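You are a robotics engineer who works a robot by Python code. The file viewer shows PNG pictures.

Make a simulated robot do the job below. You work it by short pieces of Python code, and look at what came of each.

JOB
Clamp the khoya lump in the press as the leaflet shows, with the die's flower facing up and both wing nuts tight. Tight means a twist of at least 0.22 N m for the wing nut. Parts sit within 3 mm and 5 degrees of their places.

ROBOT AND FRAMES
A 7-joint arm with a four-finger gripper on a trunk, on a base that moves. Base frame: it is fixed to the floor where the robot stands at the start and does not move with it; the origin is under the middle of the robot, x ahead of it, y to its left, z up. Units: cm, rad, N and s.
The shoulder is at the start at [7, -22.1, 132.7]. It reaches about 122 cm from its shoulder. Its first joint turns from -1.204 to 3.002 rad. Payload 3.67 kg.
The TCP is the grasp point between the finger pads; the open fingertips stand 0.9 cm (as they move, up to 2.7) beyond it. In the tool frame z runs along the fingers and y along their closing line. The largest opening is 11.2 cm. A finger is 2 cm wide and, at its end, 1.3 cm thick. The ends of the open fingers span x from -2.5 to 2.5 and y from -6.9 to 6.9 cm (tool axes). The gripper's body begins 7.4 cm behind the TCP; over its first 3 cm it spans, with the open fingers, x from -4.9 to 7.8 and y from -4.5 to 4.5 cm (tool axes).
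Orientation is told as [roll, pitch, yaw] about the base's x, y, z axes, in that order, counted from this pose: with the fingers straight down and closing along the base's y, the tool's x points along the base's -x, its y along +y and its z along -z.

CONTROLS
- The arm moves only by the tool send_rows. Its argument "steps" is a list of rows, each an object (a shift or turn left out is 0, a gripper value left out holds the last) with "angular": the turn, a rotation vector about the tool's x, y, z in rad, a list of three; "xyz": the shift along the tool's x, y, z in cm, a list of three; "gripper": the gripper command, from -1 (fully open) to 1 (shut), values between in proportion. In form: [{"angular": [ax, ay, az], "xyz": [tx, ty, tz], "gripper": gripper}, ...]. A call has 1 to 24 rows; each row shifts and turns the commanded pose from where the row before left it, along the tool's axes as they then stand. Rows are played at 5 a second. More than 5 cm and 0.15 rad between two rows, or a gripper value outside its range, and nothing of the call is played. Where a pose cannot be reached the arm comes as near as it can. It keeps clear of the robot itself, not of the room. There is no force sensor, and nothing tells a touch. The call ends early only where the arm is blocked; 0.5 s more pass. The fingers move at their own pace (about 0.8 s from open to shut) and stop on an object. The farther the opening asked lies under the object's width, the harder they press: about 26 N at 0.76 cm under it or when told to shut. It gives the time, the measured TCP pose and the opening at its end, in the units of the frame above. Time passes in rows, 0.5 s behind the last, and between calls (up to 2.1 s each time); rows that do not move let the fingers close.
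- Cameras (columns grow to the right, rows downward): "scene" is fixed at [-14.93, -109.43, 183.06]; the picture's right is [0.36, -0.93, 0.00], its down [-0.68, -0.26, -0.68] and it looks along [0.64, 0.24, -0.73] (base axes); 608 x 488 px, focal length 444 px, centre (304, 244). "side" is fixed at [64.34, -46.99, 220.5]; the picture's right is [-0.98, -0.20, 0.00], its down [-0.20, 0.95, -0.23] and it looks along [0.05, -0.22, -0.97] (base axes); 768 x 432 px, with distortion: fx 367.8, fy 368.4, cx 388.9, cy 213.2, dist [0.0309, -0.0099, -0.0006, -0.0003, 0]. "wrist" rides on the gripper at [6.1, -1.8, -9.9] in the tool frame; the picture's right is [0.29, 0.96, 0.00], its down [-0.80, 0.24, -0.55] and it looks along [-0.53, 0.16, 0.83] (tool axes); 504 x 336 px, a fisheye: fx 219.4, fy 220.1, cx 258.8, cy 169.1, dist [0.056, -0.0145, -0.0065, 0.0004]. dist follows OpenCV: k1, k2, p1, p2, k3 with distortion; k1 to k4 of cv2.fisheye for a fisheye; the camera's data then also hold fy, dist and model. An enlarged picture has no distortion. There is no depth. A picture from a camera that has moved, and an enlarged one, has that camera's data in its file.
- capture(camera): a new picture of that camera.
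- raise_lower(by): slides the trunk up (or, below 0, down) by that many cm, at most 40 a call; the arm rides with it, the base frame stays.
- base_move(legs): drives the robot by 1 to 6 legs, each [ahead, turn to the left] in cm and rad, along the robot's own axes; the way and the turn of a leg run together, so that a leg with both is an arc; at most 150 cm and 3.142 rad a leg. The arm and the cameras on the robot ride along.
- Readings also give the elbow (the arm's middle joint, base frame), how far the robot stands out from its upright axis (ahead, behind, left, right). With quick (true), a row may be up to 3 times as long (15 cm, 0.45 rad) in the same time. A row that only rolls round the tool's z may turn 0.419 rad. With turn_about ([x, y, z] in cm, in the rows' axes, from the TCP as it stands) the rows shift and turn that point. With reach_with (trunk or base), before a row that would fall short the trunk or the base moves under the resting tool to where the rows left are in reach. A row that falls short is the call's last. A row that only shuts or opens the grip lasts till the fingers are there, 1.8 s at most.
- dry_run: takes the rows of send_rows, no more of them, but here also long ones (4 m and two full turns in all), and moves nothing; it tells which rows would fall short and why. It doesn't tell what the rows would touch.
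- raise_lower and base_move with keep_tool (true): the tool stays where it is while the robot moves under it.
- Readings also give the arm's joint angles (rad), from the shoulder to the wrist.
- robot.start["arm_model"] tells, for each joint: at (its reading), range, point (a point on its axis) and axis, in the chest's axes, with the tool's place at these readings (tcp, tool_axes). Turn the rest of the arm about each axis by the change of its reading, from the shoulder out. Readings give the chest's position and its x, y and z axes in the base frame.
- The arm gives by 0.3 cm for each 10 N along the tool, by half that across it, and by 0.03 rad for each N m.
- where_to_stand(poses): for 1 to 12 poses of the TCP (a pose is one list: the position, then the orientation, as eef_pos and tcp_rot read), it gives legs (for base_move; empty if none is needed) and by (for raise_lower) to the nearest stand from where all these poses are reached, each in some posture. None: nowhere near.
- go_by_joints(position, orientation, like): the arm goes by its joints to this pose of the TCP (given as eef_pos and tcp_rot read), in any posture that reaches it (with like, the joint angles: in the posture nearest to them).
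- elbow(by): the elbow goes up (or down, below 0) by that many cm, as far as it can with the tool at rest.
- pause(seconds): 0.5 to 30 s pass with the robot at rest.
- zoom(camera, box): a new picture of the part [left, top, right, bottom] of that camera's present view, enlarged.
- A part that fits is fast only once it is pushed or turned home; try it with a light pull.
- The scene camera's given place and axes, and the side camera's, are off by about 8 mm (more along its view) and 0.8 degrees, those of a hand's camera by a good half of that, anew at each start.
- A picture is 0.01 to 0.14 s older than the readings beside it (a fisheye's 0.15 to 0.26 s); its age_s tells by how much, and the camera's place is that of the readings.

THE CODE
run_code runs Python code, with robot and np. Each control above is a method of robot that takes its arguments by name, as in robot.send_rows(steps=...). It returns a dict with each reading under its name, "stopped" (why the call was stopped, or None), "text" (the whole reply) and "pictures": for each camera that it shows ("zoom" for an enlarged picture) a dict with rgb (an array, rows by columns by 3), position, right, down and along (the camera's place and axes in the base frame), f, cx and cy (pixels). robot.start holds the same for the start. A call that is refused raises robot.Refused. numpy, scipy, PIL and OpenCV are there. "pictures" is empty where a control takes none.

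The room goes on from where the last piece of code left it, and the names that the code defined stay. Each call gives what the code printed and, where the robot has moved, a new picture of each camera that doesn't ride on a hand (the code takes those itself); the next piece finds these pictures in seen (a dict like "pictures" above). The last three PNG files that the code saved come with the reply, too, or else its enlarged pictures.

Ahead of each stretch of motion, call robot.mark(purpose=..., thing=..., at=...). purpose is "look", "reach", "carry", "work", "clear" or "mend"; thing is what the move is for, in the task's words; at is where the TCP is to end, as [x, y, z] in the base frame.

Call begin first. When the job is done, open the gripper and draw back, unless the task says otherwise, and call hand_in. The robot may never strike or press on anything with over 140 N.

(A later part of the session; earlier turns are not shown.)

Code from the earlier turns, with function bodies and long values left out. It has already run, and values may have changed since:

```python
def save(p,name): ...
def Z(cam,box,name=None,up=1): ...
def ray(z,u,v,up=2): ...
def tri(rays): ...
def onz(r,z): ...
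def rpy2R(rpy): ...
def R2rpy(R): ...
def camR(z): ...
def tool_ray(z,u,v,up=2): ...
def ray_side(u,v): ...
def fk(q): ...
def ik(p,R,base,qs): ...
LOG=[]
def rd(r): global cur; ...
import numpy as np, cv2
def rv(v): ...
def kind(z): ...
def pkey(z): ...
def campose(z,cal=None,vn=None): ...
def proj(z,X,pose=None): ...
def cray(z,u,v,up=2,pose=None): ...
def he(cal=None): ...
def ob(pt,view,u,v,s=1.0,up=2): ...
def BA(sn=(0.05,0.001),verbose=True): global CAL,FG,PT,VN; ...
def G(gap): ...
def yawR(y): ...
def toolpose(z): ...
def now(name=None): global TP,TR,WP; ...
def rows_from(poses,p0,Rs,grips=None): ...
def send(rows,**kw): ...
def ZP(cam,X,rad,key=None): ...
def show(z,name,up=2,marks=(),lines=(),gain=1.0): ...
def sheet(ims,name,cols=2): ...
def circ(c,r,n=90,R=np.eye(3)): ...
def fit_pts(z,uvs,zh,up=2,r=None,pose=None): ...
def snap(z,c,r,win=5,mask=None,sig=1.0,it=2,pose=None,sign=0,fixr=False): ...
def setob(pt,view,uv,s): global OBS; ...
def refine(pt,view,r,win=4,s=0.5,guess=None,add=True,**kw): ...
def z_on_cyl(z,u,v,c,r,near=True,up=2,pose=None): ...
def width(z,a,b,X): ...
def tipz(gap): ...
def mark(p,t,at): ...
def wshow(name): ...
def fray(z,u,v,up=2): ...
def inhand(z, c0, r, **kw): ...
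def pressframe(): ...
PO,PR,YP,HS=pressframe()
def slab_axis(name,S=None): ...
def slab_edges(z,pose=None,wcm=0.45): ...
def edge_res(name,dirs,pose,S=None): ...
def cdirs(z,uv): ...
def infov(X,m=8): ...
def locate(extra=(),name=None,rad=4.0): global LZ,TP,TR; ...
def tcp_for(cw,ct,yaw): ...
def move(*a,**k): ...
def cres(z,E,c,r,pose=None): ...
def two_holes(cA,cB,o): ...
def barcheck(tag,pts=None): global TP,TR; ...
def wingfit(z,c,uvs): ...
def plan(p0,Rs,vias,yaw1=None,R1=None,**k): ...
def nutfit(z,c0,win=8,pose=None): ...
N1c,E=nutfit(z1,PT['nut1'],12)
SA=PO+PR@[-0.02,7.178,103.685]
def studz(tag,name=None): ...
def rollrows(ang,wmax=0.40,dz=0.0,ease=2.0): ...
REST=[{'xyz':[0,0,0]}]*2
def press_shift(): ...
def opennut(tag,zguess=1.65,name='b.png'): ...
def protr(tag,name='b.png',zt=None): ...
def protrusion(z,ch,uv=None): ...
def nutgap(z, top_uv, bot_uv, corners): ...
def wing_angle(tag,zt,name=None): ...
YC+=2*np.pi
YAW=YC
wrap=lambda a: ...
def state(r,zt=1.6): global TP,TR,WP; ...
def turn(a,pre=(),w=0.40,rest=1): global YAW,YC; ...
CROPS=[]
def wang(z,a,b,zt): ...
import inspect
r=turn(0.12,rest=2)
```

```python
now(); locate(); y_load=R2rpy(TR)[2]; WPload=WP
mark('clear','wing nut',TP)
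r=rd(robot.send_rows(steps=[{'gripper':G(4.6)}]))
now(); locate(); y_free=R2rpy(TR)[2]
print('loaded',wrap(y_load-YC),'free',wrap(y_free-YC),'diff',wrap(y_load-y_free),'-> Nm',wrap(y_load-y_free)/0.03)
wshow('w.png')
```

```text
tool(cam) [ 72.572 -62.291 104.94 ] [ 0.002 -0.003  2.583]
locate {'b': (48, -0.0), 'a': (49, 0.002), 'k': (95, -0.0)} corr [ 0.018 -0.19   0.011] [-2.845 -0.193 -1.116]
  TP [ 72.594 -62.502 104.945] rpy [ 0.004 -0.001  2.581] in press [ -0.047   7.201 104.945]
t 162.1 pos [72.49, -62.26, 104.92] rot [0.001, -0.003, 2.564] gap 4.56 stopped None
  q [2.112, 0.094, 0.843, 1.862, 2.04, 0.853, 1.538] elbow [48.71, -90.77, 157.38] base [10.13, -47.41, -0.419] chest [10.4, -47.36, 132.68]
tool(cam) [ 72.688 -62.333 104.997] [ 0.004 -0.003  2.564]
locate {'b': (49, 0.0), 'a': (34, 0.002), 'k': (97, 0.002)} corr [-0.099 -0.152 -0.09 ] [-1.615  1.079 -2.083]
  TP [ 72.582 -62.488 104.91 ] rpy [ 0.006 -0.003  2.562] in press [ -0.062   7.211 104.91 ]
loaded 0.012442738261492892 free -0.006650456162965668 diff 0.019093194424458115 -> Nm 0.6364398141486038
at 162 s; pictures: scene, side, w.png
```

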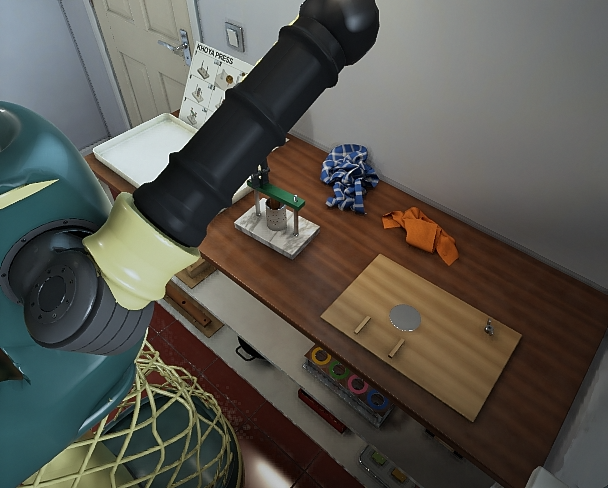

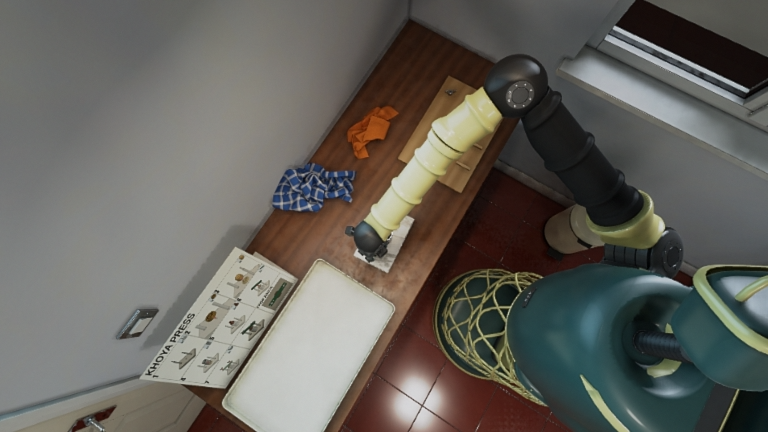

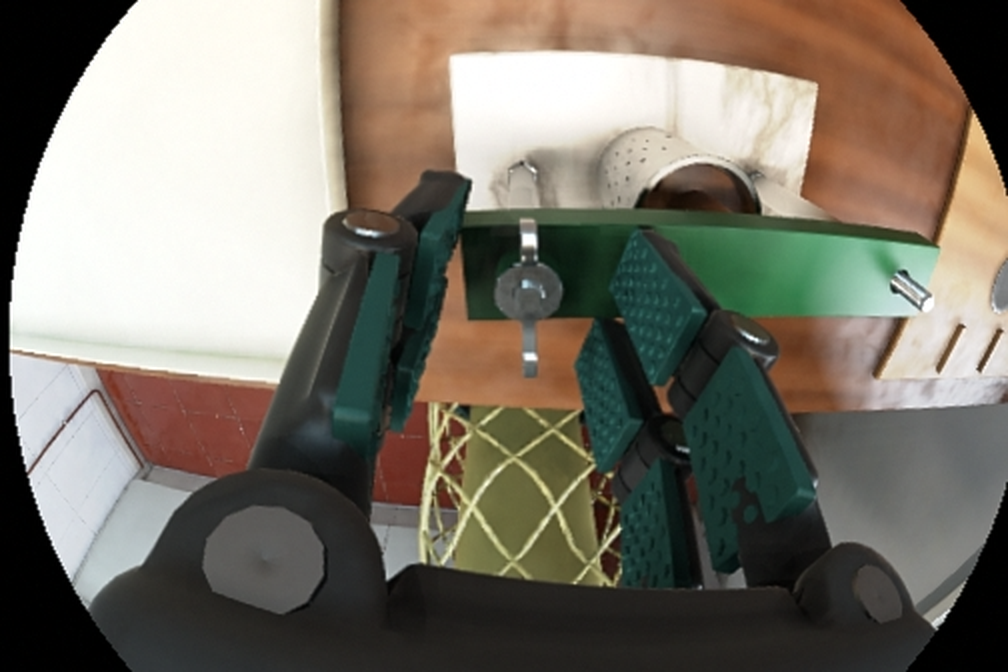

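```python
zA=ZP('wrist',SA+[0,0,0],3.0,'nutA_done'); a=show(zA,None,1.0,gain=1.3)
zAs=ZP('scene',SA,4.0,'nutA_scene'); b=show(zAs,None,1.0,gain=1.3)
print(N1c)
N1=np.array([56.4,-132.3,88.3])
z1=ZP('scene',N1,4.0); c=show(z1,None,1.0,lines=[proj(z1,circ(N1,0.94))],gain=1.3)
z2=ZP('side',N1,6.0); d=show(z2,None,1.0,lines=[proj(z2,circ(N1,0.94))],gain=1.3)
sheet([a,b,c,d],'b.png',2)
print(TP,YAW)
```

```text
[  56.443 -132.32    88.408]
[ 72.582 -62.488 104.91 ] -3.7142220392306218
at 162 s; pictures: b.png
```

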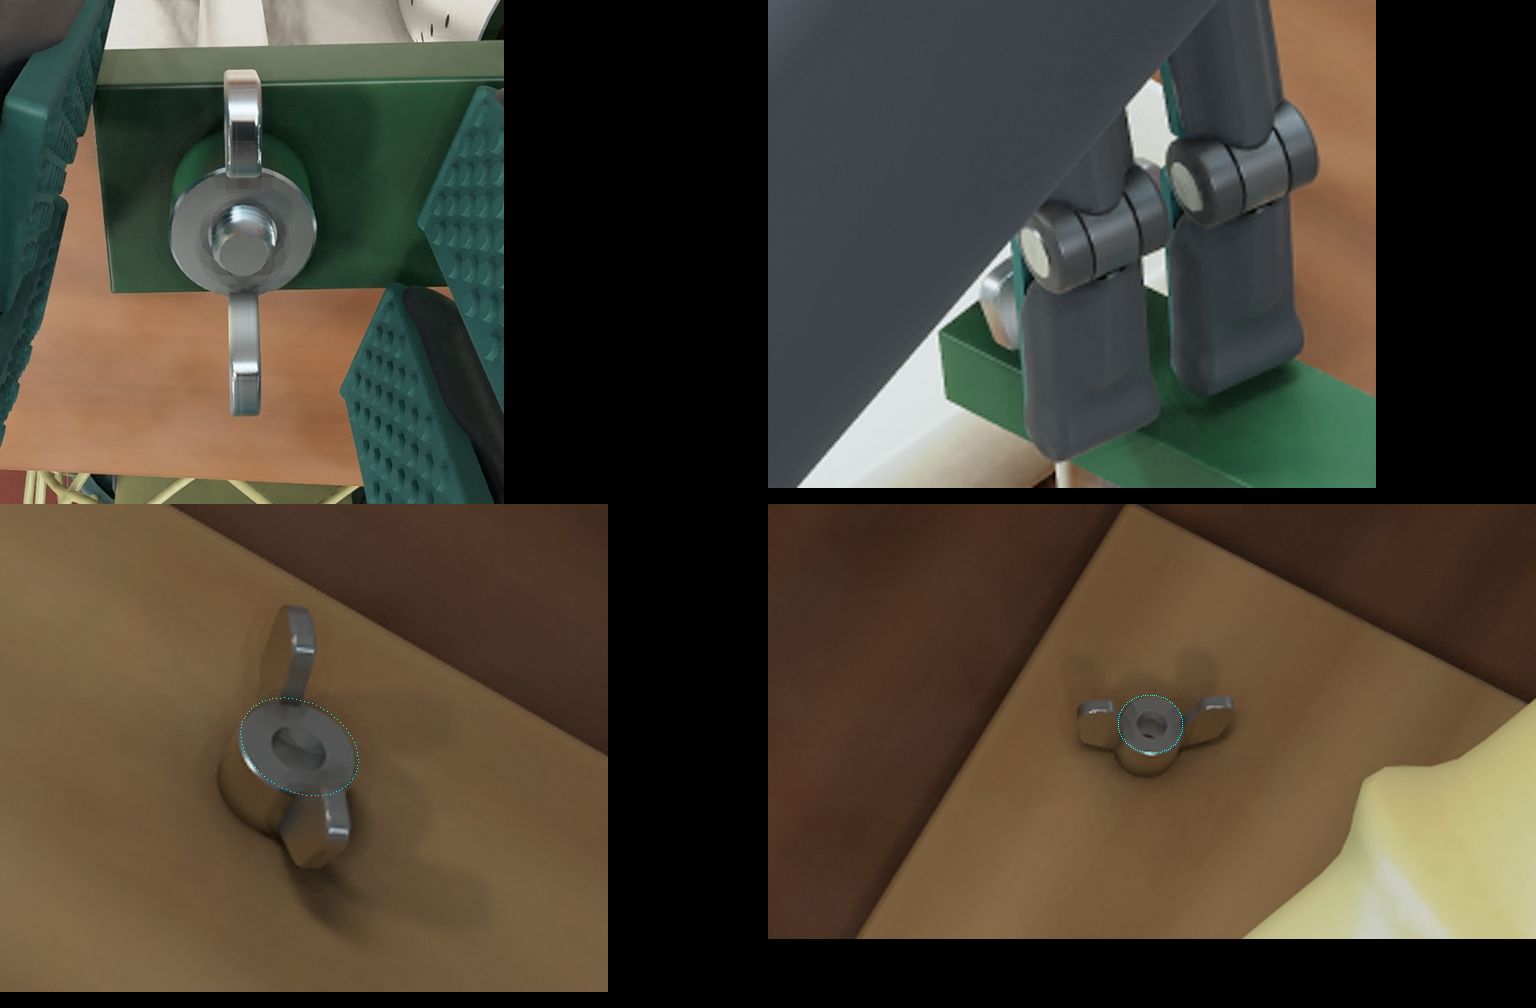

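```python
HOV=np.array([56.4,-132.3,93.1])
vias=[TP+[0,0,8.5],np.array([57.2,-128.5,108.0]),HOV+[0,0,6],HOV]
rows=move(vias,yaw=-2.907,grip=G(4.0),dry=True,v=4.9,w=0.1485,rot_span=(0.15,0.85))
```

```text
24 every row is in reach
at 162 s; pictures: scene, side
```

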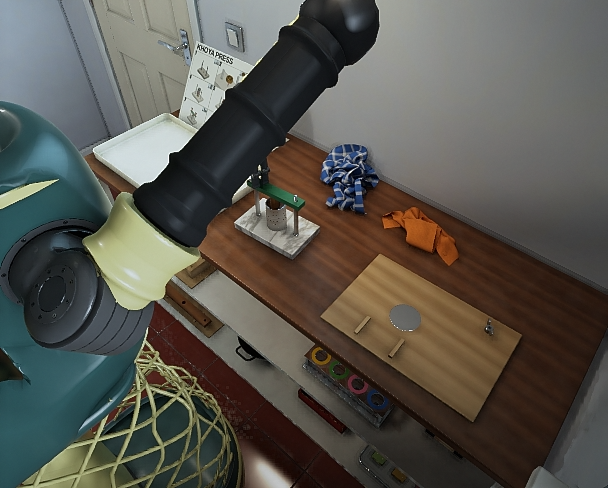

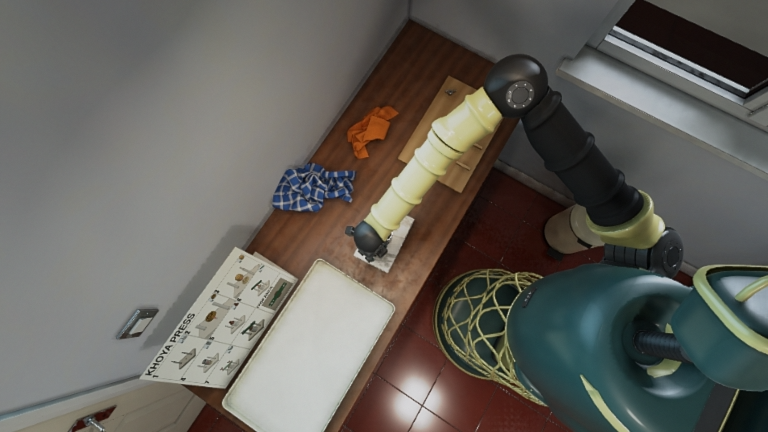

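```python
P=plan(TP,TR,vias,yaw1=-2.907,v=4.9,w=0.1485,rot_span=(0.15,0.85))
for p,R in P: print(np.round(p,1),np.round(PR.T@(p-PO),1),round(R2rpy(R)[2],2))
```

```text
[ 72.6 -62.5 105.7] [ -0.1   7.2 105.7] 2.56
[ 72.6 -62.5 108.1] [ -0.1   7.2 108.1] 2.56
[ 72.4 -63.1 111.9] [ -0.    6.6 111.9] 2.56
[ 71.5 -67.3 113. ] [  0.2   2.3 113. ] 2.56
[ 70.4 -71.9 112.6] [  0.4  -2.4 112.6] 2.6
[ 69.3 -76.5 112.3] [  0.6  -7.1 112.3] 2.66
[ 68.3 -81.  111.9] [  0.8 -11.8 111.9] 2.72
[ 67.2 -85.6 111.5] [  1.  -16.5 111.5] 2.79
[ 66.1 -90.2 111.1] [  1.2 -21.2 111.1] 2.85
[ 65.1 -94.8 110.8] [  1.4 -25.9 110.8] 2.91
[ 64.  -99.4 110.4] [  1.6 -30.6 110.4] 2.97
[  62.9 -104.   110. ] [  1.8 -35.3 110. ] 3.03
[  61.9 -108.5  109.6] [  2.  -40.  109.6] 3.09
[  60.8 -113.1  109.3] [  2.2 -44.7 109.3] -3.13
[  59.7 -117.7  108.9] [  2.4 -49.4 108.9] -3.07
[  58.6 -122.3  108.5] [  2.6 -54.1 108.5] -3.01
[  57.6 -126.8  107.8] [  2.8 -58.8 107.8] -2.95
[  56.9 -130.   104.5] [  3.  -62.  104.5] -2.91
[  56.5 -131.6  100.1] [  3.1 -63.7 100.1] -2.91
[  56.4 -132.3   96.2] [  3.1 -64.3  96.2] -2.91
[  56.4 -132.3   93.9] [  3.1 -64.4  93.9] -2.91
[  56.4 -132.3   93.1] [  3.1 -64.4  93.1] -2.91
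at 162 s; pictures: none, as the robot has not moved
```

```python
E=[(l['clock'],np.round(PR.T@(np.array(l['eef_pos'])-PO),1),np.round(PR.T@(np.array(l['elbow'])-PO),1),l['joint angles'][6],l['tcp_rot'][2]) for l in LOG if 'elbow' in l and l['eef_pos'][1]<-90]
for e in E: print(e)
S=robot.capture(camera='side')['pictures']['side']
z=Z('side',[380,0,768,220]); show(z,'b.png',1.6,gain=1.6)
zs=z
```

```text
(13.0, array([  2.1, -50.3,  99.3]), array([-36. , -60.6, 149.3]), -2.255, -0.803)
(14.9, array([  2. , -50.1,  90.7]), array([-31.9, -59.7, 145.3]), -2.232, -0.794)
(17.1, array([ -1.8, -52.5,  92.5]), array([-35.8, -61.3, 147.5]), -1.904, -1.147)
(18.4, array([ -1.7, -52.6,  90.2]), array([-34.9, -61.3, 146.2]), -1.913, -1.149)
(18.9, array([ -1.8, -52.5,  90.3]), array([-34.9, -61.3, 145.8]), -1.915, -1.149)
(33.8, array([ -5.8, -45.9,  95.6]), array([-38.6, -62.1, 149. ]), -2.25, -0.598)
(35.3, array([ -5.9, -45.9,  91. ]), array([-35.8, -61.3, 147.3]), -2.232, -0.601)
(35.9, array([ -5.9, -46.1,  91. ]), array([-35.9, -61.5, 147.5]), -2.234, -0.601)
(48.3, array([ -1.3, -34.4,  99.1]), array([-30.9, -55.8, 152.4]), -2.286, -0.396)
(49.6, array([ -1.3, -34.1,  94.7]), array([-28.6, -55.2, 150.2]), -2.255, -0.396)
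(50.7, array([ -1.3, -34. ,  94.8]), array([-28.3, -55.1, 150.3]), -2.257, -0.396)
(64.7, array([-11.8, -61.4,  96.4]), array([-49.9, -66.9, 147.6]), -2.489, -0.698)
(66.0, array([-12. , -61.7,  93.1]), array([-48.6, -67.2, 146.1]), -2.482, -0.698)
(66.5, array([-11.9, -61.7,  93.2]), array([-48.6, -67.2, 146.1]), -2.478, -0.698)
(82.9, array([-14.4, -43.4,  93.7]), array([-29.1, -48. , 161.3]), -0.991, -1.902)
(84.1, array([-14.8, -43.3,  91. ]), array([-26.4, -46.8, 159.6]), -0.937, -1.904)
(84.7, array([-14.8, -43.3,  91. ]), array([-26.4, -46.4, 159.6]), -0.937, -1.904)
(97.9, array([ -3.7, -67.3,  92.8]), array([-33.6, -58.3, 151.8]), -0.867, -2.768)
(100.5, array([ -4.3, -67.4,  90.2]), array([-33.2, -58.2, 150. ]), -0.864, -2.768)
(101.4, array([ -4.2, -67.4,  90. ]), array([-33.1, -58.7, 149.8]), -0.866, -2.774)
at 162 s; pictures: b.png
```

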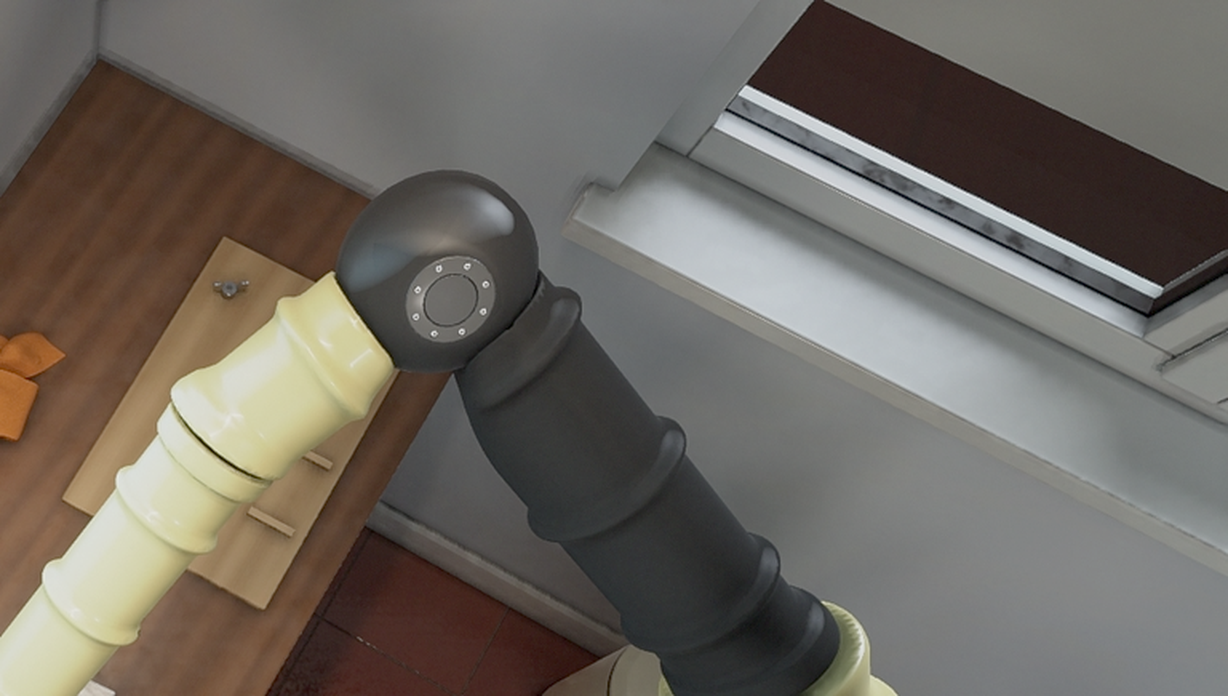

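```python
mark('reach','wing nut',HOV)
r=move(vias,yaw=-2.907,grip=lambda u: G(4.6) if u<0.3 else G(4.0),v=4.9,w=0.1485,rot_span=(0.15,0.85))
r=rd(robot.pause(seconds=0.5)) if np.linalg.norm(TP-HOV)>0.8 else r
now('w.png')
z=ZP('wrist',N1,3.5,'n1h'); show(z,'b.png',lines=[proj(z,circ(N1,0.94))],gain=1.3)
```

```text
t 167.6 pos [56.87, -132.5, 92.93] rot [0.0, 0.002, -2.904] gap 3.95 stopped None
  q [1.922, 0.993, 0.637, 1.412, 1.908, 0.991, -0.428] elbow [17.4, -121.3, 140.45] base [10.13, -47.41, -0.419] chest [10.39, -47.48, 132.68]
tool(cam) [  56.945 -132.214   92.783] [ 0.002  0.    -2.906]
  err [ 0.545  0.086 -0.317] [-0.002 -0.001  0.001] rows 24
tool(cam) [  56.945 -132.214   92.783] [ 0.002  0.    -2.906]
at 168 s; pictures: scene, side, w.png, b.png
```

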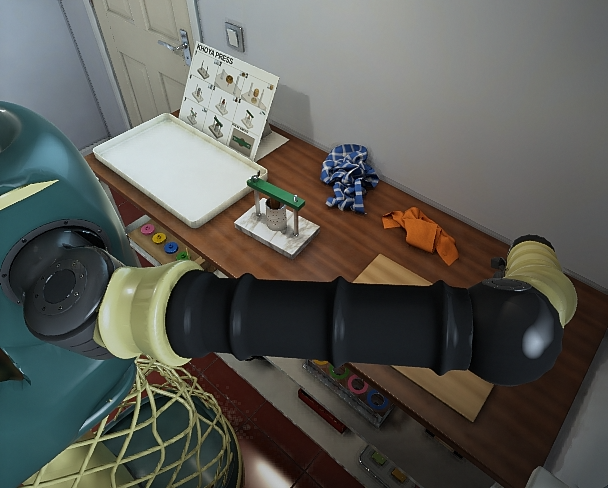

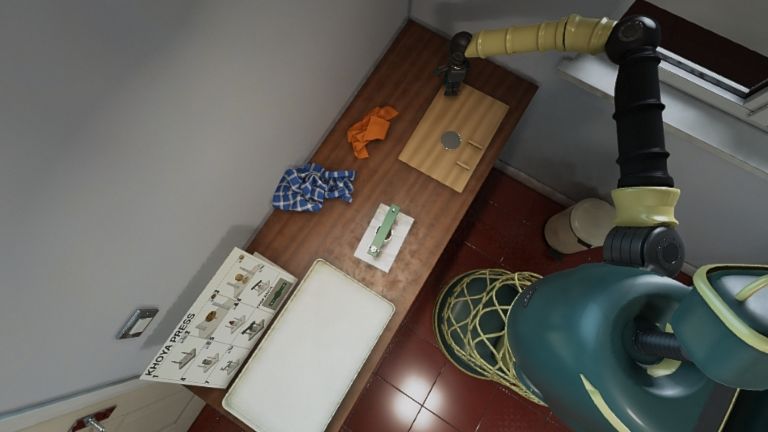

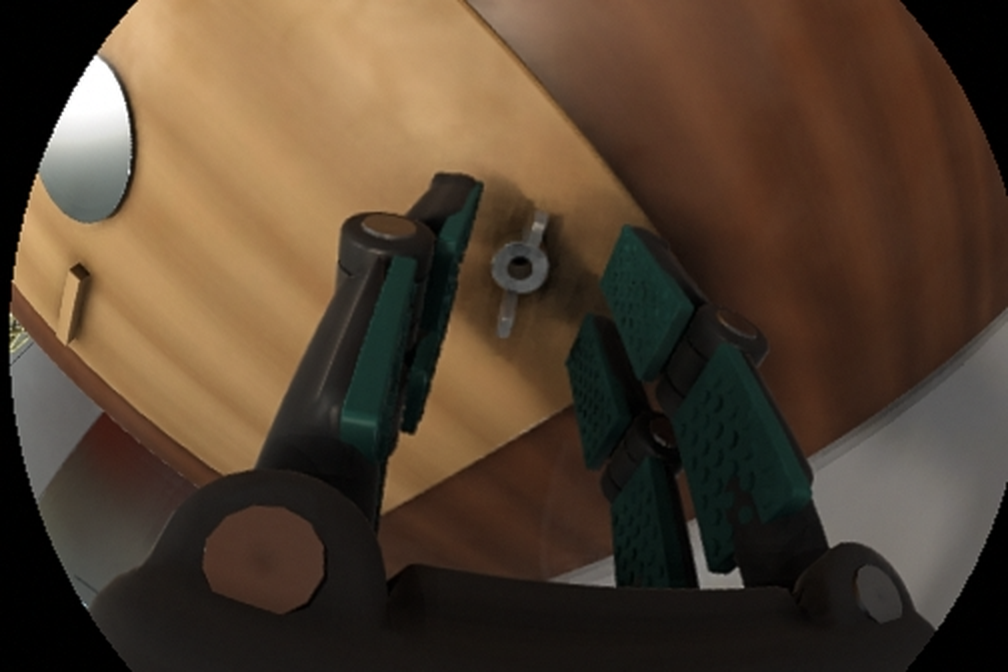

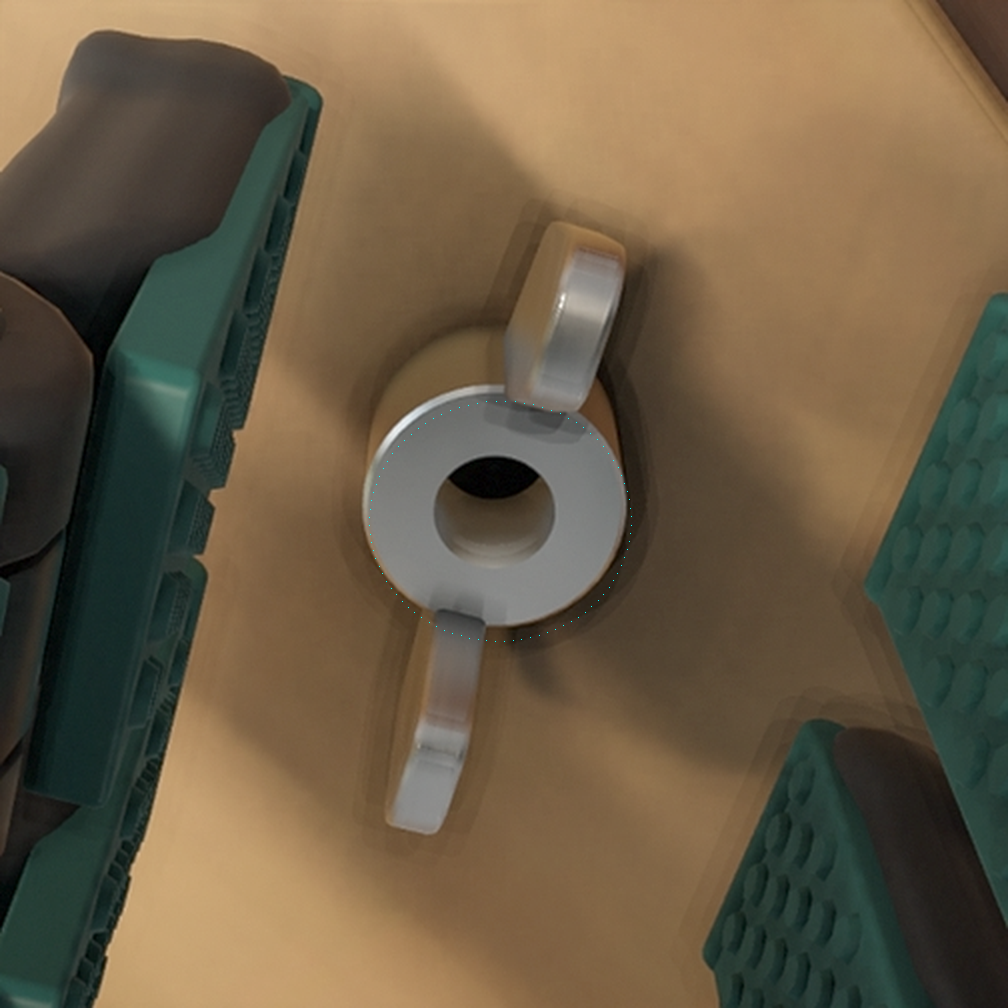

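```python
c,E=nutfit(z,N1+[0.1,0,0],12)
print('nut top',c,'in tool',TR.T@(c-TP))
H=he()
zt=(TR.T@(c-TP))[2]
print(wang(z,(594,262),(440,745),zt-1.05))
show(z,'b.png',lines=[E,proj(z,circ(c,0.94))],gain=1.3)
# previous pick for comparison
for l in LOG:
    if 97<l.get('clock',0)<103: print(l['clock'],l['eef_pos'],l['finger_gap'])
za=ZP('scene',SA,4.0,'nutA_scene'); show(za,'c.png',1.5,gain=1.3)
```

```text
bore [  56.464 -132.213   88.3  ] 0.4345 0.0061 hub [  56.484 -132.2     88.3  ] 0.9405 0.0036
nut top [  56.457 -132.217   88.283] in tool [-0.476 -0.121  4.499]
(np.float64(-0.009132454604132792), array([-0.042, -0.14 ,  3.449]), np.float64(1.8013488010652314))
97.9 [49.04, -133.26, 92.81] 3.98
100.5 [48.46, -133.24, 90.2] 3.98
101.4 [48.48, -133.24, 90.02] 1.47
at 168 s; pictures: b.png, c.png
```

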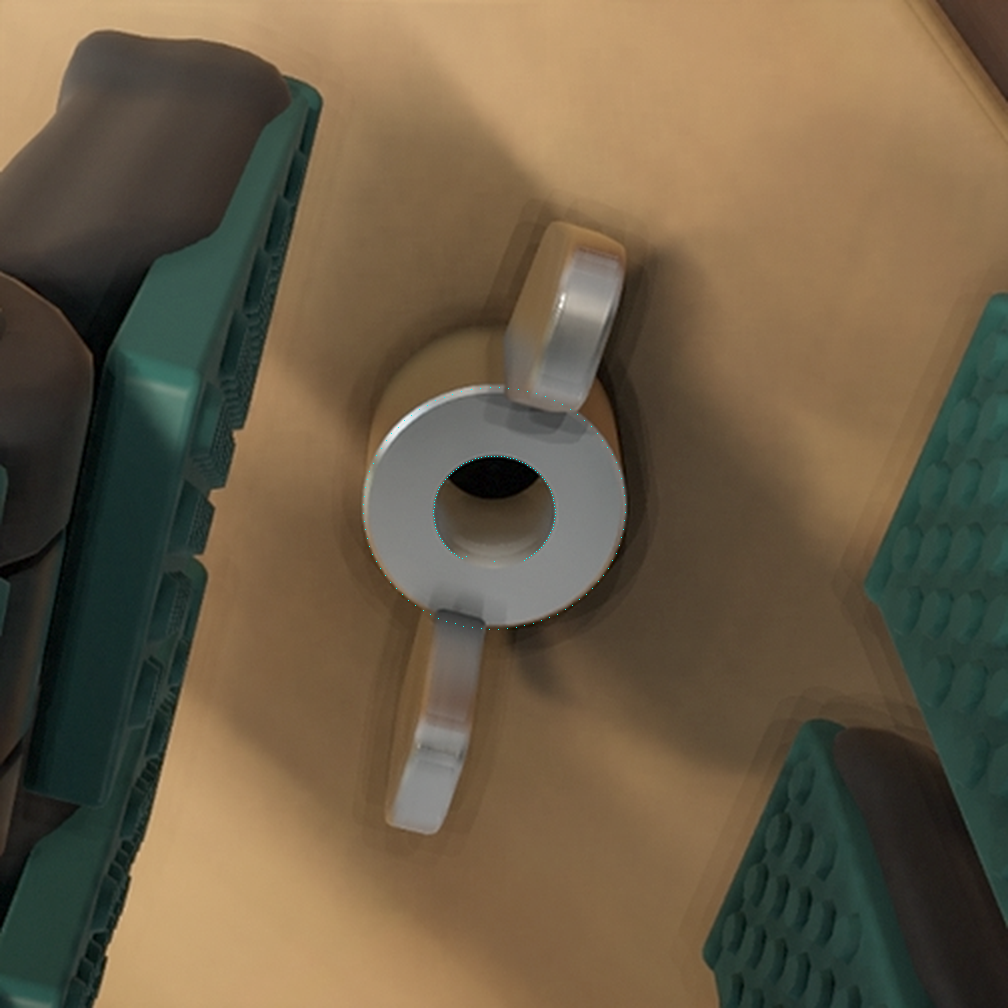

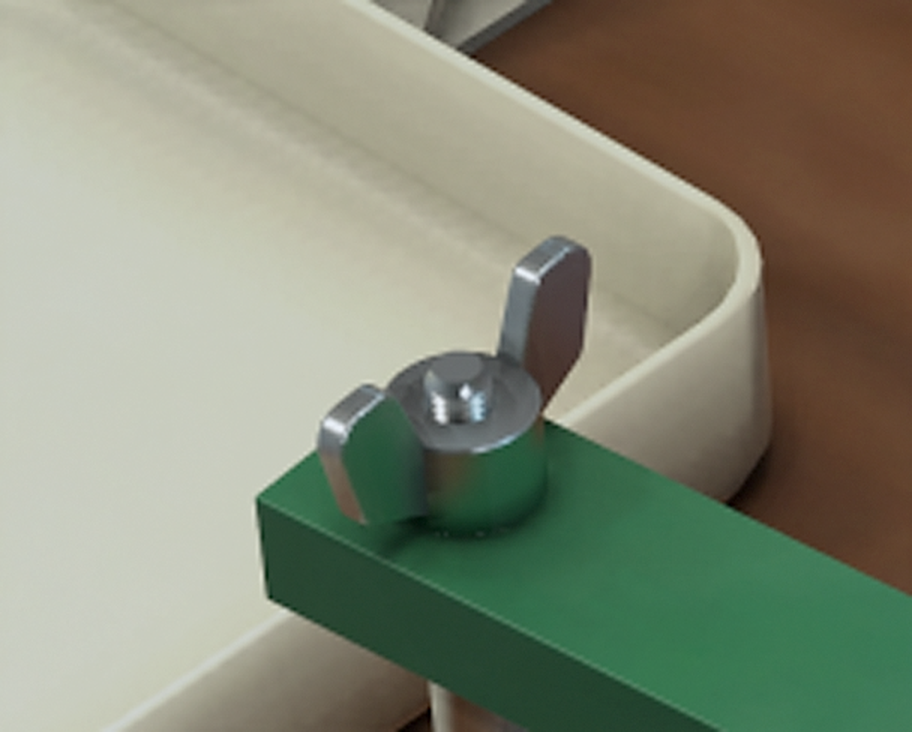

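```python
tgt=c+[0,0,1.73]
mark('reach','wing nut',tgt)
r=move([TP+[*( (tgt-TP)[:2]*0.9),-1.0],tgt],yaw=-2.907,v=1.5,post=[{'xyz':[0,0,0]},{'gripper':G(0.6)}])
z=ZP('wrist',TP+TR@[0,0,1.75],2.8,'n1g')
ch,E=nutfit(z,[0,0,1.75],12,pose=H); print(ch)
show(z,'b.png',lines=[E,proj(z,circ([0,0,1.75],0.94),H)],gain=1.3)
```

```text
t 169.6 pos [56.5, -132.27, 90.05] rot [-0.001, 0.001, -2.904] gap 1.51 stopped None
  q [1.874, 0.983, 0.639, 1.396, 1.909, 0.953, -0.433] elbow [18.18, -121.08, 138.96] base [10.13, -47.41, -0.419] chest [10.38, -47.48, 132.68]
tool(cam) [  56.624 -132.325   90.079] [-0.001 -0.    -2.906]
  err [ 0.167 -0.108  0.066] [0.001 0.001 0.001] rows 6
bore [ 0.062 -0.023  1.75 ] 0.3137 0.0187 hub [ 0.042 -0.016  1.75 ] 0.9286 0.0147
[-1.982  0.726  5.869]
at 170 s; pictures: scene, side, b.png
```

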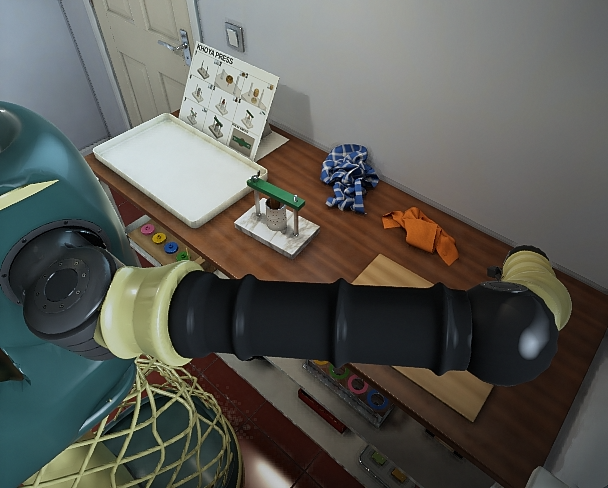

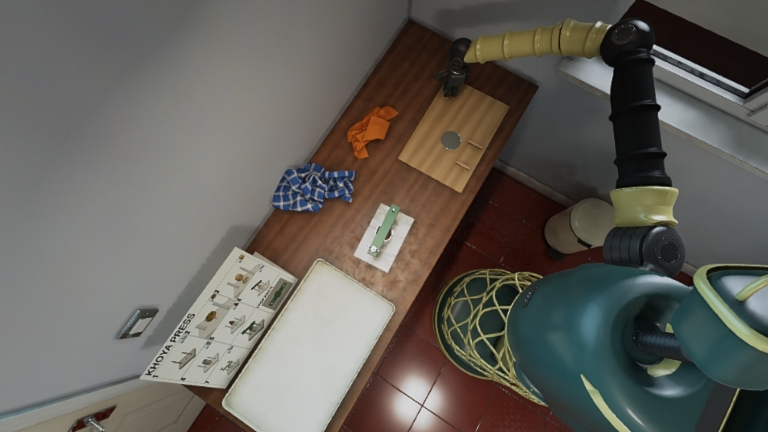

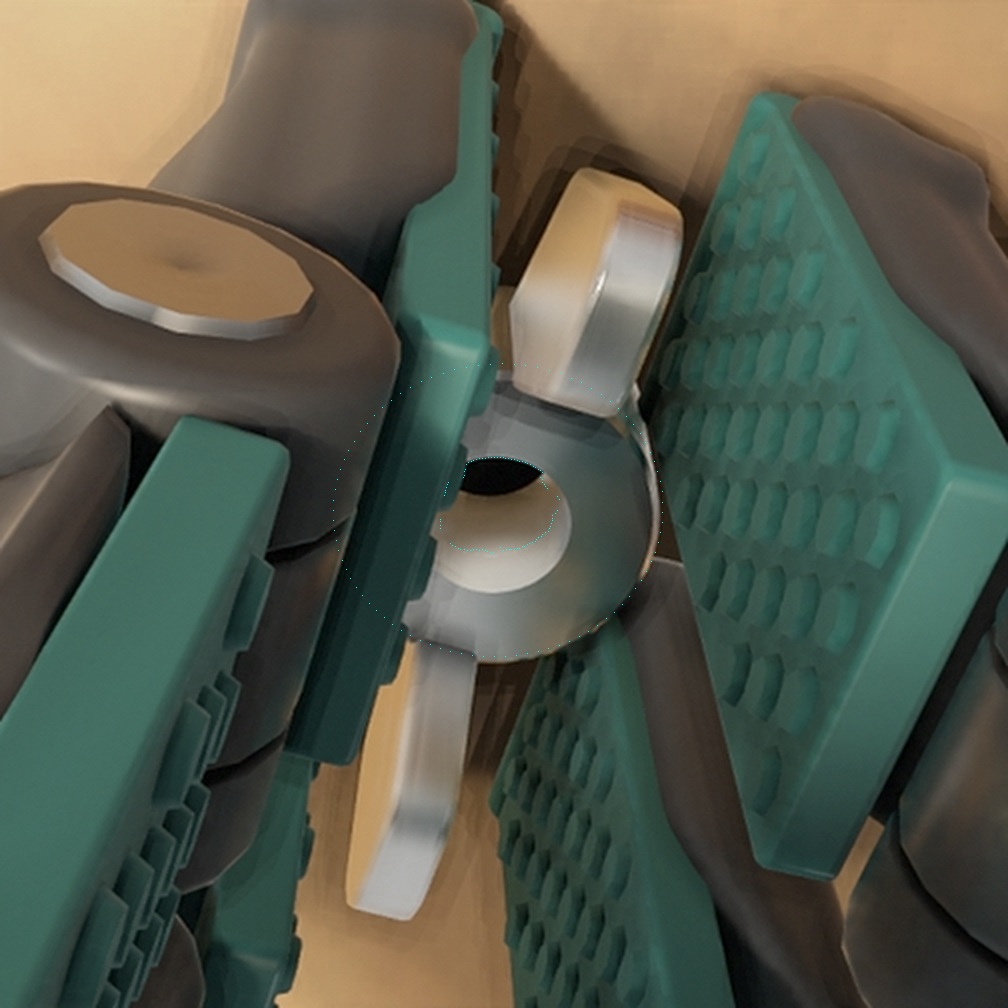

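```python
SB=PO+PR@[0.0,-7.165,103.685]; print(SB)
HB=SB+[0,0,5.8]
vias=[TP+[0,0,9],np.array([67.6,-81.5,113.0]),HB+[0,0,2.5],HB]
P=plan(TP,TR,vias,yaw1=0.1,v=4.9,w=0.1485,rot_span=(0.02,0.98))
print(len(P))
for p,R in P: print(np.round(p,1),np.round(PR.T@(p-PO),1),round(R2rpy(R)[2],2))
rows=move(vias,yaw=0.1,dry=True,v=4.9,w=0.1485,rot_span=(0.02,0.98),post=[])
```

```text
[ 68.775 -76.351 103.685]
25
[  56.6 -132.3   90.6] [  3.3 -64.3  90.6] -2.91
[  56.6 -132.3   92.2] [  3.3 -64.3  92.2] -2.87
[  56.6 -132.3   94.8] [  3.3 -64.3  94.8] -2.75
[  56.8 -131.7   97.8] [  3.3 -63.7  97.8] -2.61
[  57.2 -129.4   99.8] [  3.2 -61.4  99.8] -2.47
[  57.9 -126.5  100.7] [  3.  -58.4 100.7] -2.33
[  58.5 -123.6  101.5] [  2.8 -55.4 101.5] -2.19
[  59.2 -120.6  102.3] [  2.6 -52.4 102.3] -2.04
[  59.8 -117.7  103.1] [  2.5 -49.4 103.1] -1.9
[  60.4 -114.7  103.9] [  2.3 -46.4 103.9] -1.76
[  61.1 -111.8  104.7] [  2.1 -43.3 104.7] -1.62
[  61.7 -108.8  105.5] [  1.9 -40.3 105.5] -1.47
[  62.3 -105.9  106.3] [  1.7 -37.3 106.3] -1.33
[  63.  -102.9  107.1] [  1.6 -34.3 107.1] -1.19
[ 63.6 -99.9 107.9] [  1.4 -31.3 107.9] -1.05
[ 64.3 -97.  108.8] [  1.2 -28.3 108.8] -0.9
[ 64.9 -94.  109.6] [  1.  -25.3 109.6] -0.76
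[ 65.5 -91.1 110.4] [  0.8 -22.2 110.4] -0.62
[ 66.2 -88.1 111.2] [  0.7 -19.2 111.2] -0.48
[ 66.8 -85.2 112. ] [  0.5 -16.2 112. ] -0.34
[ 67.5 -82.2 112.6] [  0.3 -13.1 112.6] -0.19
[ 68.1 -79.1 112.5] [  0.1 -10.  112.5] -0.05
[ 68.6 -76.9 111.4] [  0.   -7.7 111.4] 0.07
[ 68.8 -76.4 110. ] [  0.   -7.2 110. ] 0.1
[ 68.8 -76.4 109.5] [ -0.   -7.2 109.5] 0.1
25 every row is in reach
at 170 s; pictures: scene, side
```

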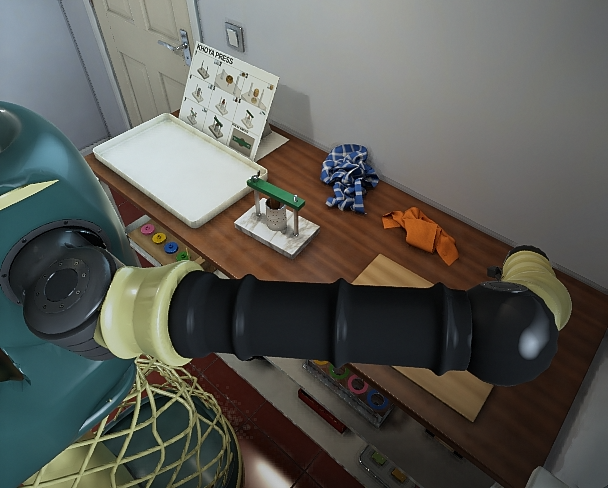

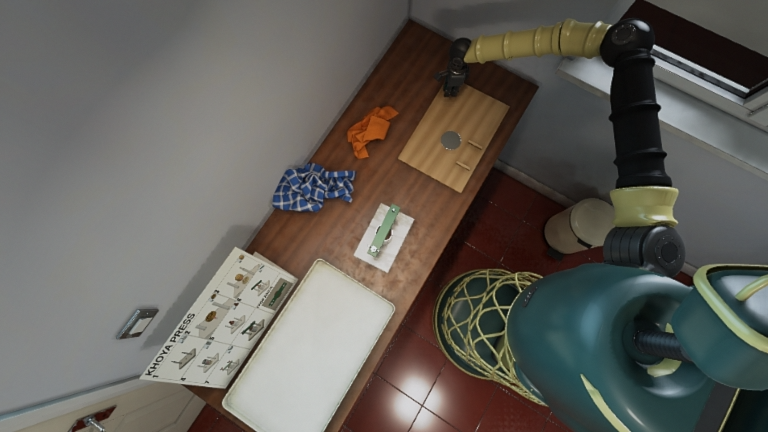

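```python
for yy in (0.0,-0.05,-0.1,-0.15,-0.2,-0.25):
    n=len(plan(TP,TR,vias,yaw1=yy,v=4.9,w=0.1485,rot_span=(0.02,0.98))); print(yy,n)
    if n<=23: break
mark('carry','wing nut',HB)
r=move(vias,yaw=yy,v=4.9,w=0.1485,rot_span=(0.02,0.98),post=[{'xyz':[0,0,0]}])
now('w.png'); locate()
z=ZP('wrist',TP+TR@[0,0,3.5],3.5,'n1hov')
show(z,'b.png',lines=[proj(z,circ([0,0,1.78],0.435),H),proj(z,circ(SB,0.295))],gain=1.3)
```

```text
0.0 24
-0.05 24
-0.1 23
t 175.2 pos [68.3, -76.35, 109.73] rot [0.002, 0.0, -0.096] gap 1.51 stopped None
  q [2.004, 0.515, 1.042, 1.986, 1.815, 1.154, -2.147] elbow [37.89, -109.22, 150.32] base [10.13, -47.41, -0.419] chest [10.31, -47.33, 132.51]
tool(cam) [ 68.34  -76.364 109.747] [ 0.003 -0.004 -0.095]
  err [-0.435 -0.013  0.262] [ 0.003 -0.004  0.005] rows 24
tool(cam) [ 68.34  -76.364 109.747] [ 0.003 -0.004 -0.095]
locate {'f': (135, 0.001), 'b': (81, -0.001), 'a': (45, -0.0)} corr [-0.012 -0.033  0.021] [-0.42   0.098 -2.483]
  TP [ 68.329 -76.417 109.767] rpy [ 0.003 -0.003 -0.097] in press [ -0.412  -7.348 109.767]
at 175 s; pictures: scene, side, w.png, b.png
```

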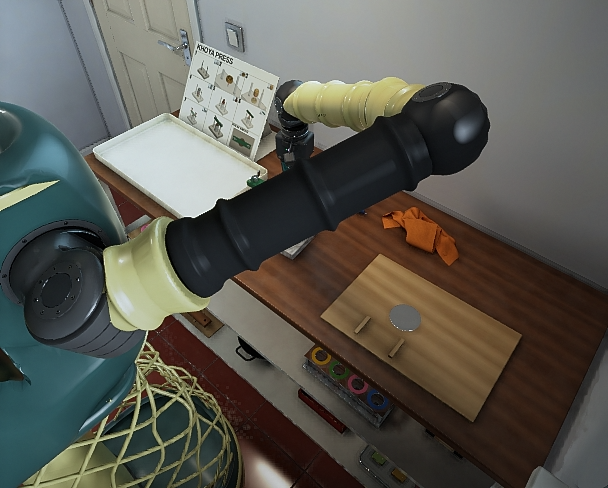

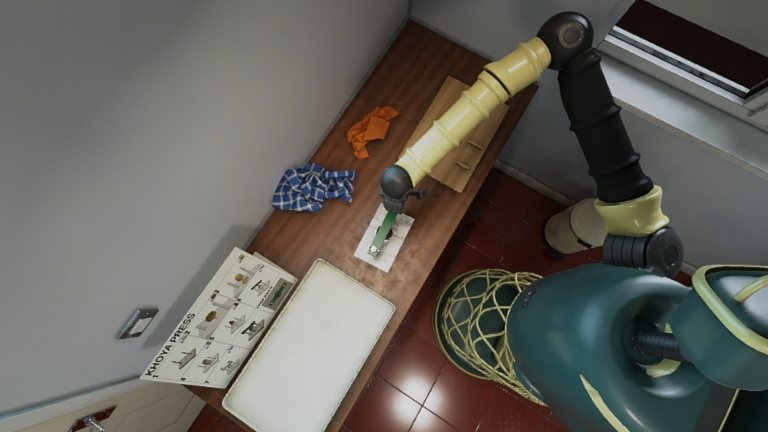

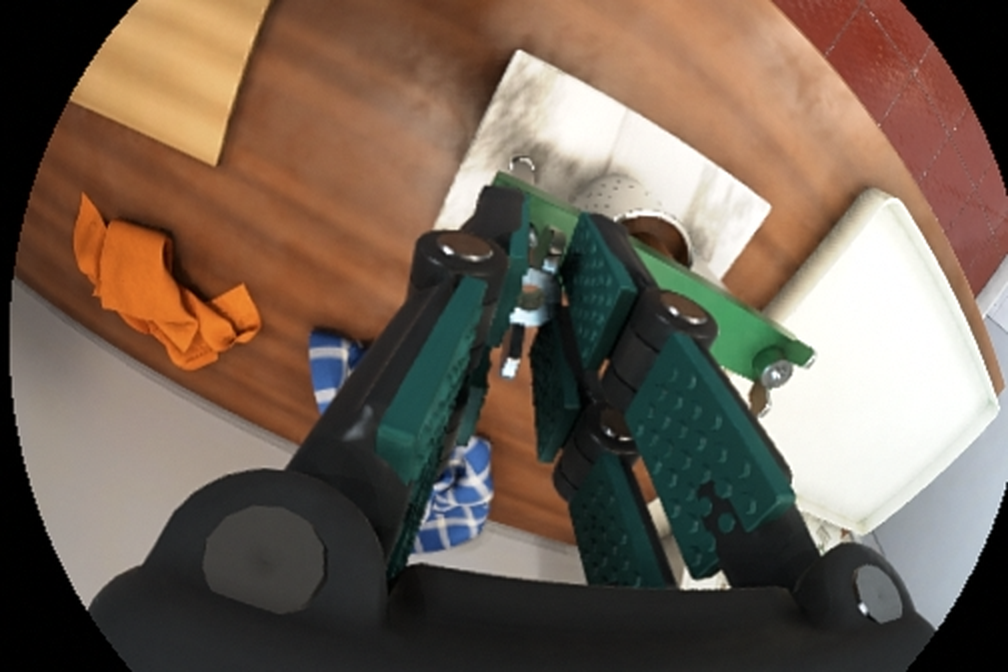

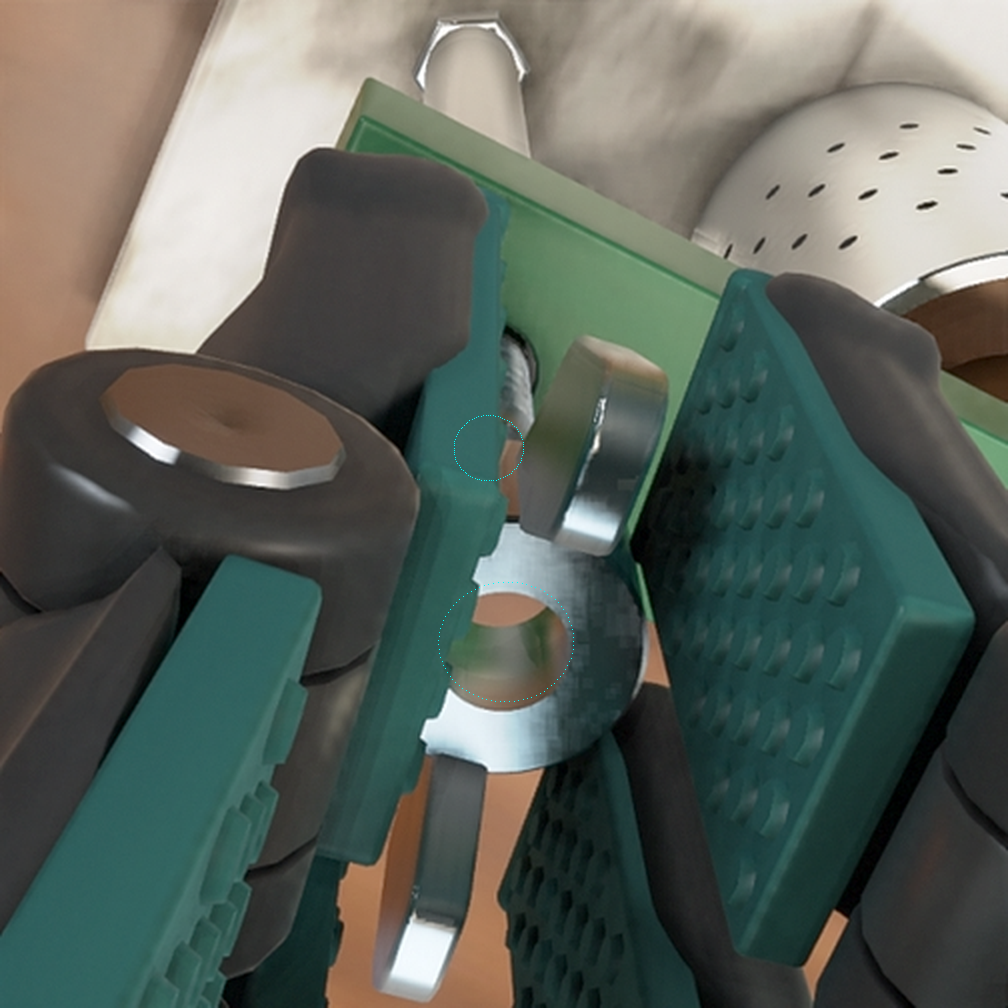

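```python
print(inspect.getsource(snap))
z=ZP('wrist',TP+TR@[0,0,1.75],1.6,'n1hov2')
c,rr,e,E=snap(z,[-0.05,0,1.75],0.435,8,pose=H,it=4)
print(c,rr,e,'scaled',H[1]+(c-H[1])*0.435/rr)
c2,r2,e2,E2=snap(z,c,0.935,8,pose=H,it=4)
print(c2,r2,e2,'scaled',H[1]+(c2-H[1])*0.935/r2)
show(z,'b.png',lines=[E,E2],gain=1.2)
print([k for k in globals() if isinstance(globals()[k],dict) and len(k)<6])
```

```text
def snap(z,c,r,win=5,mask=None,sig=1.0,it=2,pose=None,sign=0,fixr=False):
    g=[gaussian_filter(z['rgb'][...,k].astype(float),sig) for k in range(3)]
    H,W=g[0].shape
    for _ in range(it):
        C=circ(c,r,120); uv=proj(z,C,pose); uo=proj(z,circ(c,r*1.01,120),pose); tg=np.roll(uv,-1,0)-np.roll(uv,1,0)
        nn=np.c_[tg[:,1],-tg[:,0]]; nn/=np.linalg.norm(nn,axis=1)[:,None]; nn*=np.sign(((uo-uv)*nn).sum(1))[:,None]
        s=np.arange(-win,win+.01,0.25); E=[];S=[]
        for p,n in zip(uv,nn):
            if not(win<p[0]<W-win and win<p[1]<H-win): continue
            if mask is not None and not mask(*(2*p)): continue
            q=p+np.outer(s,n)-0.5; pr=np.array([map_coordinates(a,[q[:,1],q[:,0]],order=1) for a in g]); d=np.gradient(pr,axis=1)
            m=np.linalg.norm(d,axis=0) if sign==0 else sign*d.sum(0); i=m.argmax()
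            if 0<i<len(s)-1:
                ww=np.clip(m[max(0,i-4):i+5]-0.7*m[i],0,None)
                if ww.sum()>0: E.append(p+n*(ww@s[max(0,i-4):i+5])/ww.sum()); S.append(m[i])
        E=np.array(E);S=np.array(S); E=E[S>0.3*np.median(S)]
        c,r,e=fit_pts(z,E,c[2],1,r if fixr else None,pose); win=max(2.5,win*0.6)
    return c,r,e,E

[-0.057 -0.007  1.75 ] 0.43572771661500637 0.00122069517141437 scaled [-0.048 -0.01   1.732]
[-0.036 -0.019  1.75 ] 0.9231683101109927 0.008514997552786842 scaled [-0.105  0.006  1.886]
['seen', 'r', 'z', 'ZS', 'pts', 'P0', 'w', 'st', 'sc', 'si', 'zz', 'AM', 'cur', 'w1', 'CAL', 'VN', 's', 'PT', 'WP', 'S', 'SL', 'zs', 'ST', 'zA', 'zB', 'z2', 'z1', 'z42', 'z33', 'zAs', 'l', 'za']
at 175 s; pictures: b.png
```

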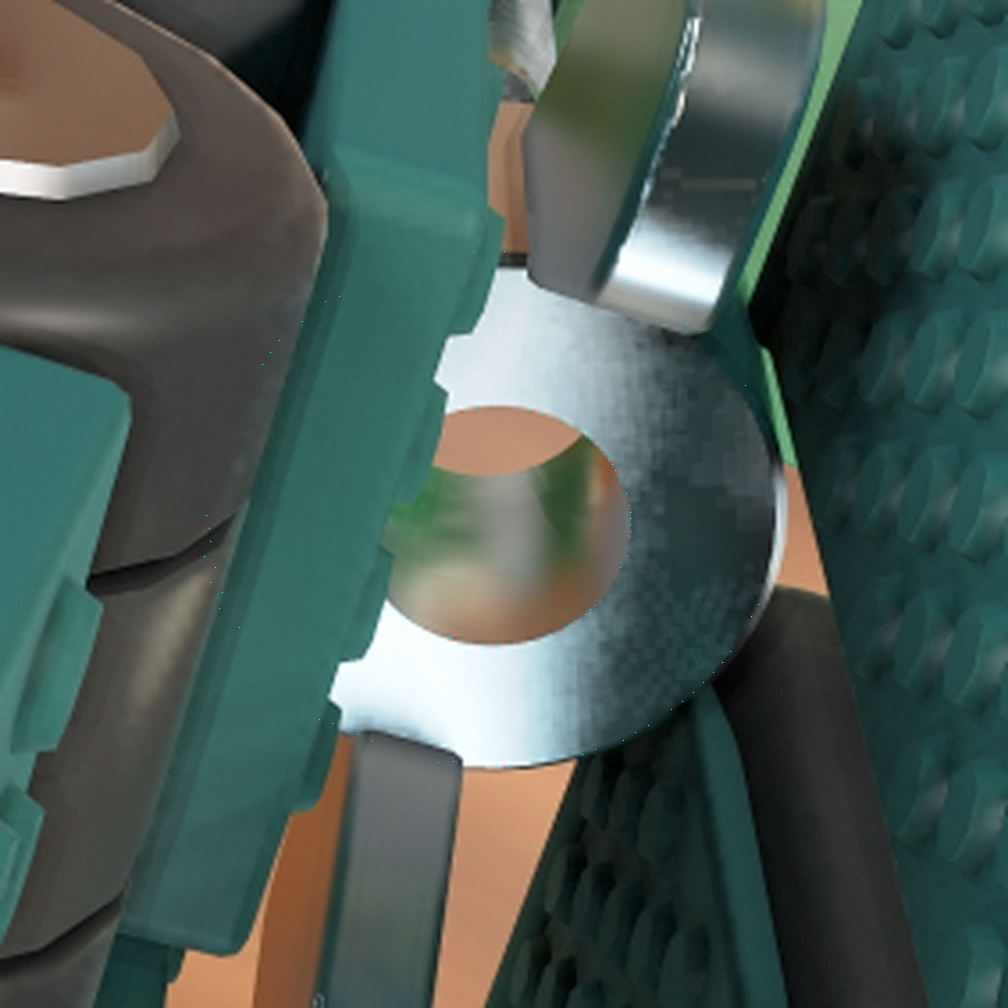

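```python
nb=np.array([-0.02,-0.01,2.97])
Rg=rpy2R([0,0,-0.1])
tgt=SB+[0,0,0.3]-Rg@nb
mark('carry','wing nut',tgt)
r=move([np.r_[tgt[:2],TP[2]-1.3],tgt],yaw=-0.1,v=1.5)
locate()
print('nut bottom rel stud',PR.T@(TP+TR@nb-SB))
z=ZP('wrist',TP+TR@[0,0,2.3],2.0,'n1b')
show(z,'b.png',lines=[proj(z,circ([-0.048,-0.01,1.732],0.435),H),proj(z,circ(SB,0.295))],gain=1.3)
```

```text
t 177.1 pos [68.65, -76.26, 106.97] rot [0.004, 0.0, -0.096] gap 1.51 stopped None
  q [1.97, 0.499, 1.021, 1.974, 1.778, 1.122, -2.135] elbow [39.31, -108.61, 148.97] base [10.13, -47.41, -0.419] chest [10.31, -47.35, 132.51]
tool(cam) [ 68.807 -76.439 106.89 ] [ 0.003 -0.004 -0.097]
  err [ 0.05  -0.1   -0.065] [ 0.003 -0.004  0.003] rows 6
locate {'f': (135, 0.001), 'b': (74, 0.002), 'a': (47, -0.004)} corr [-0.052  0.13  -0.04 ] [ 1.408  0.747 -0.828]
  TP [ 68.749 -76.3   106.847] rpy [ 0.004 -0.003 -0.098] in press [ -0.039  -7.123 106.847]
nut bottom rel stud [-0.011  0.05   0.192]
at 177 s; pictures: scene, side, b.png
```

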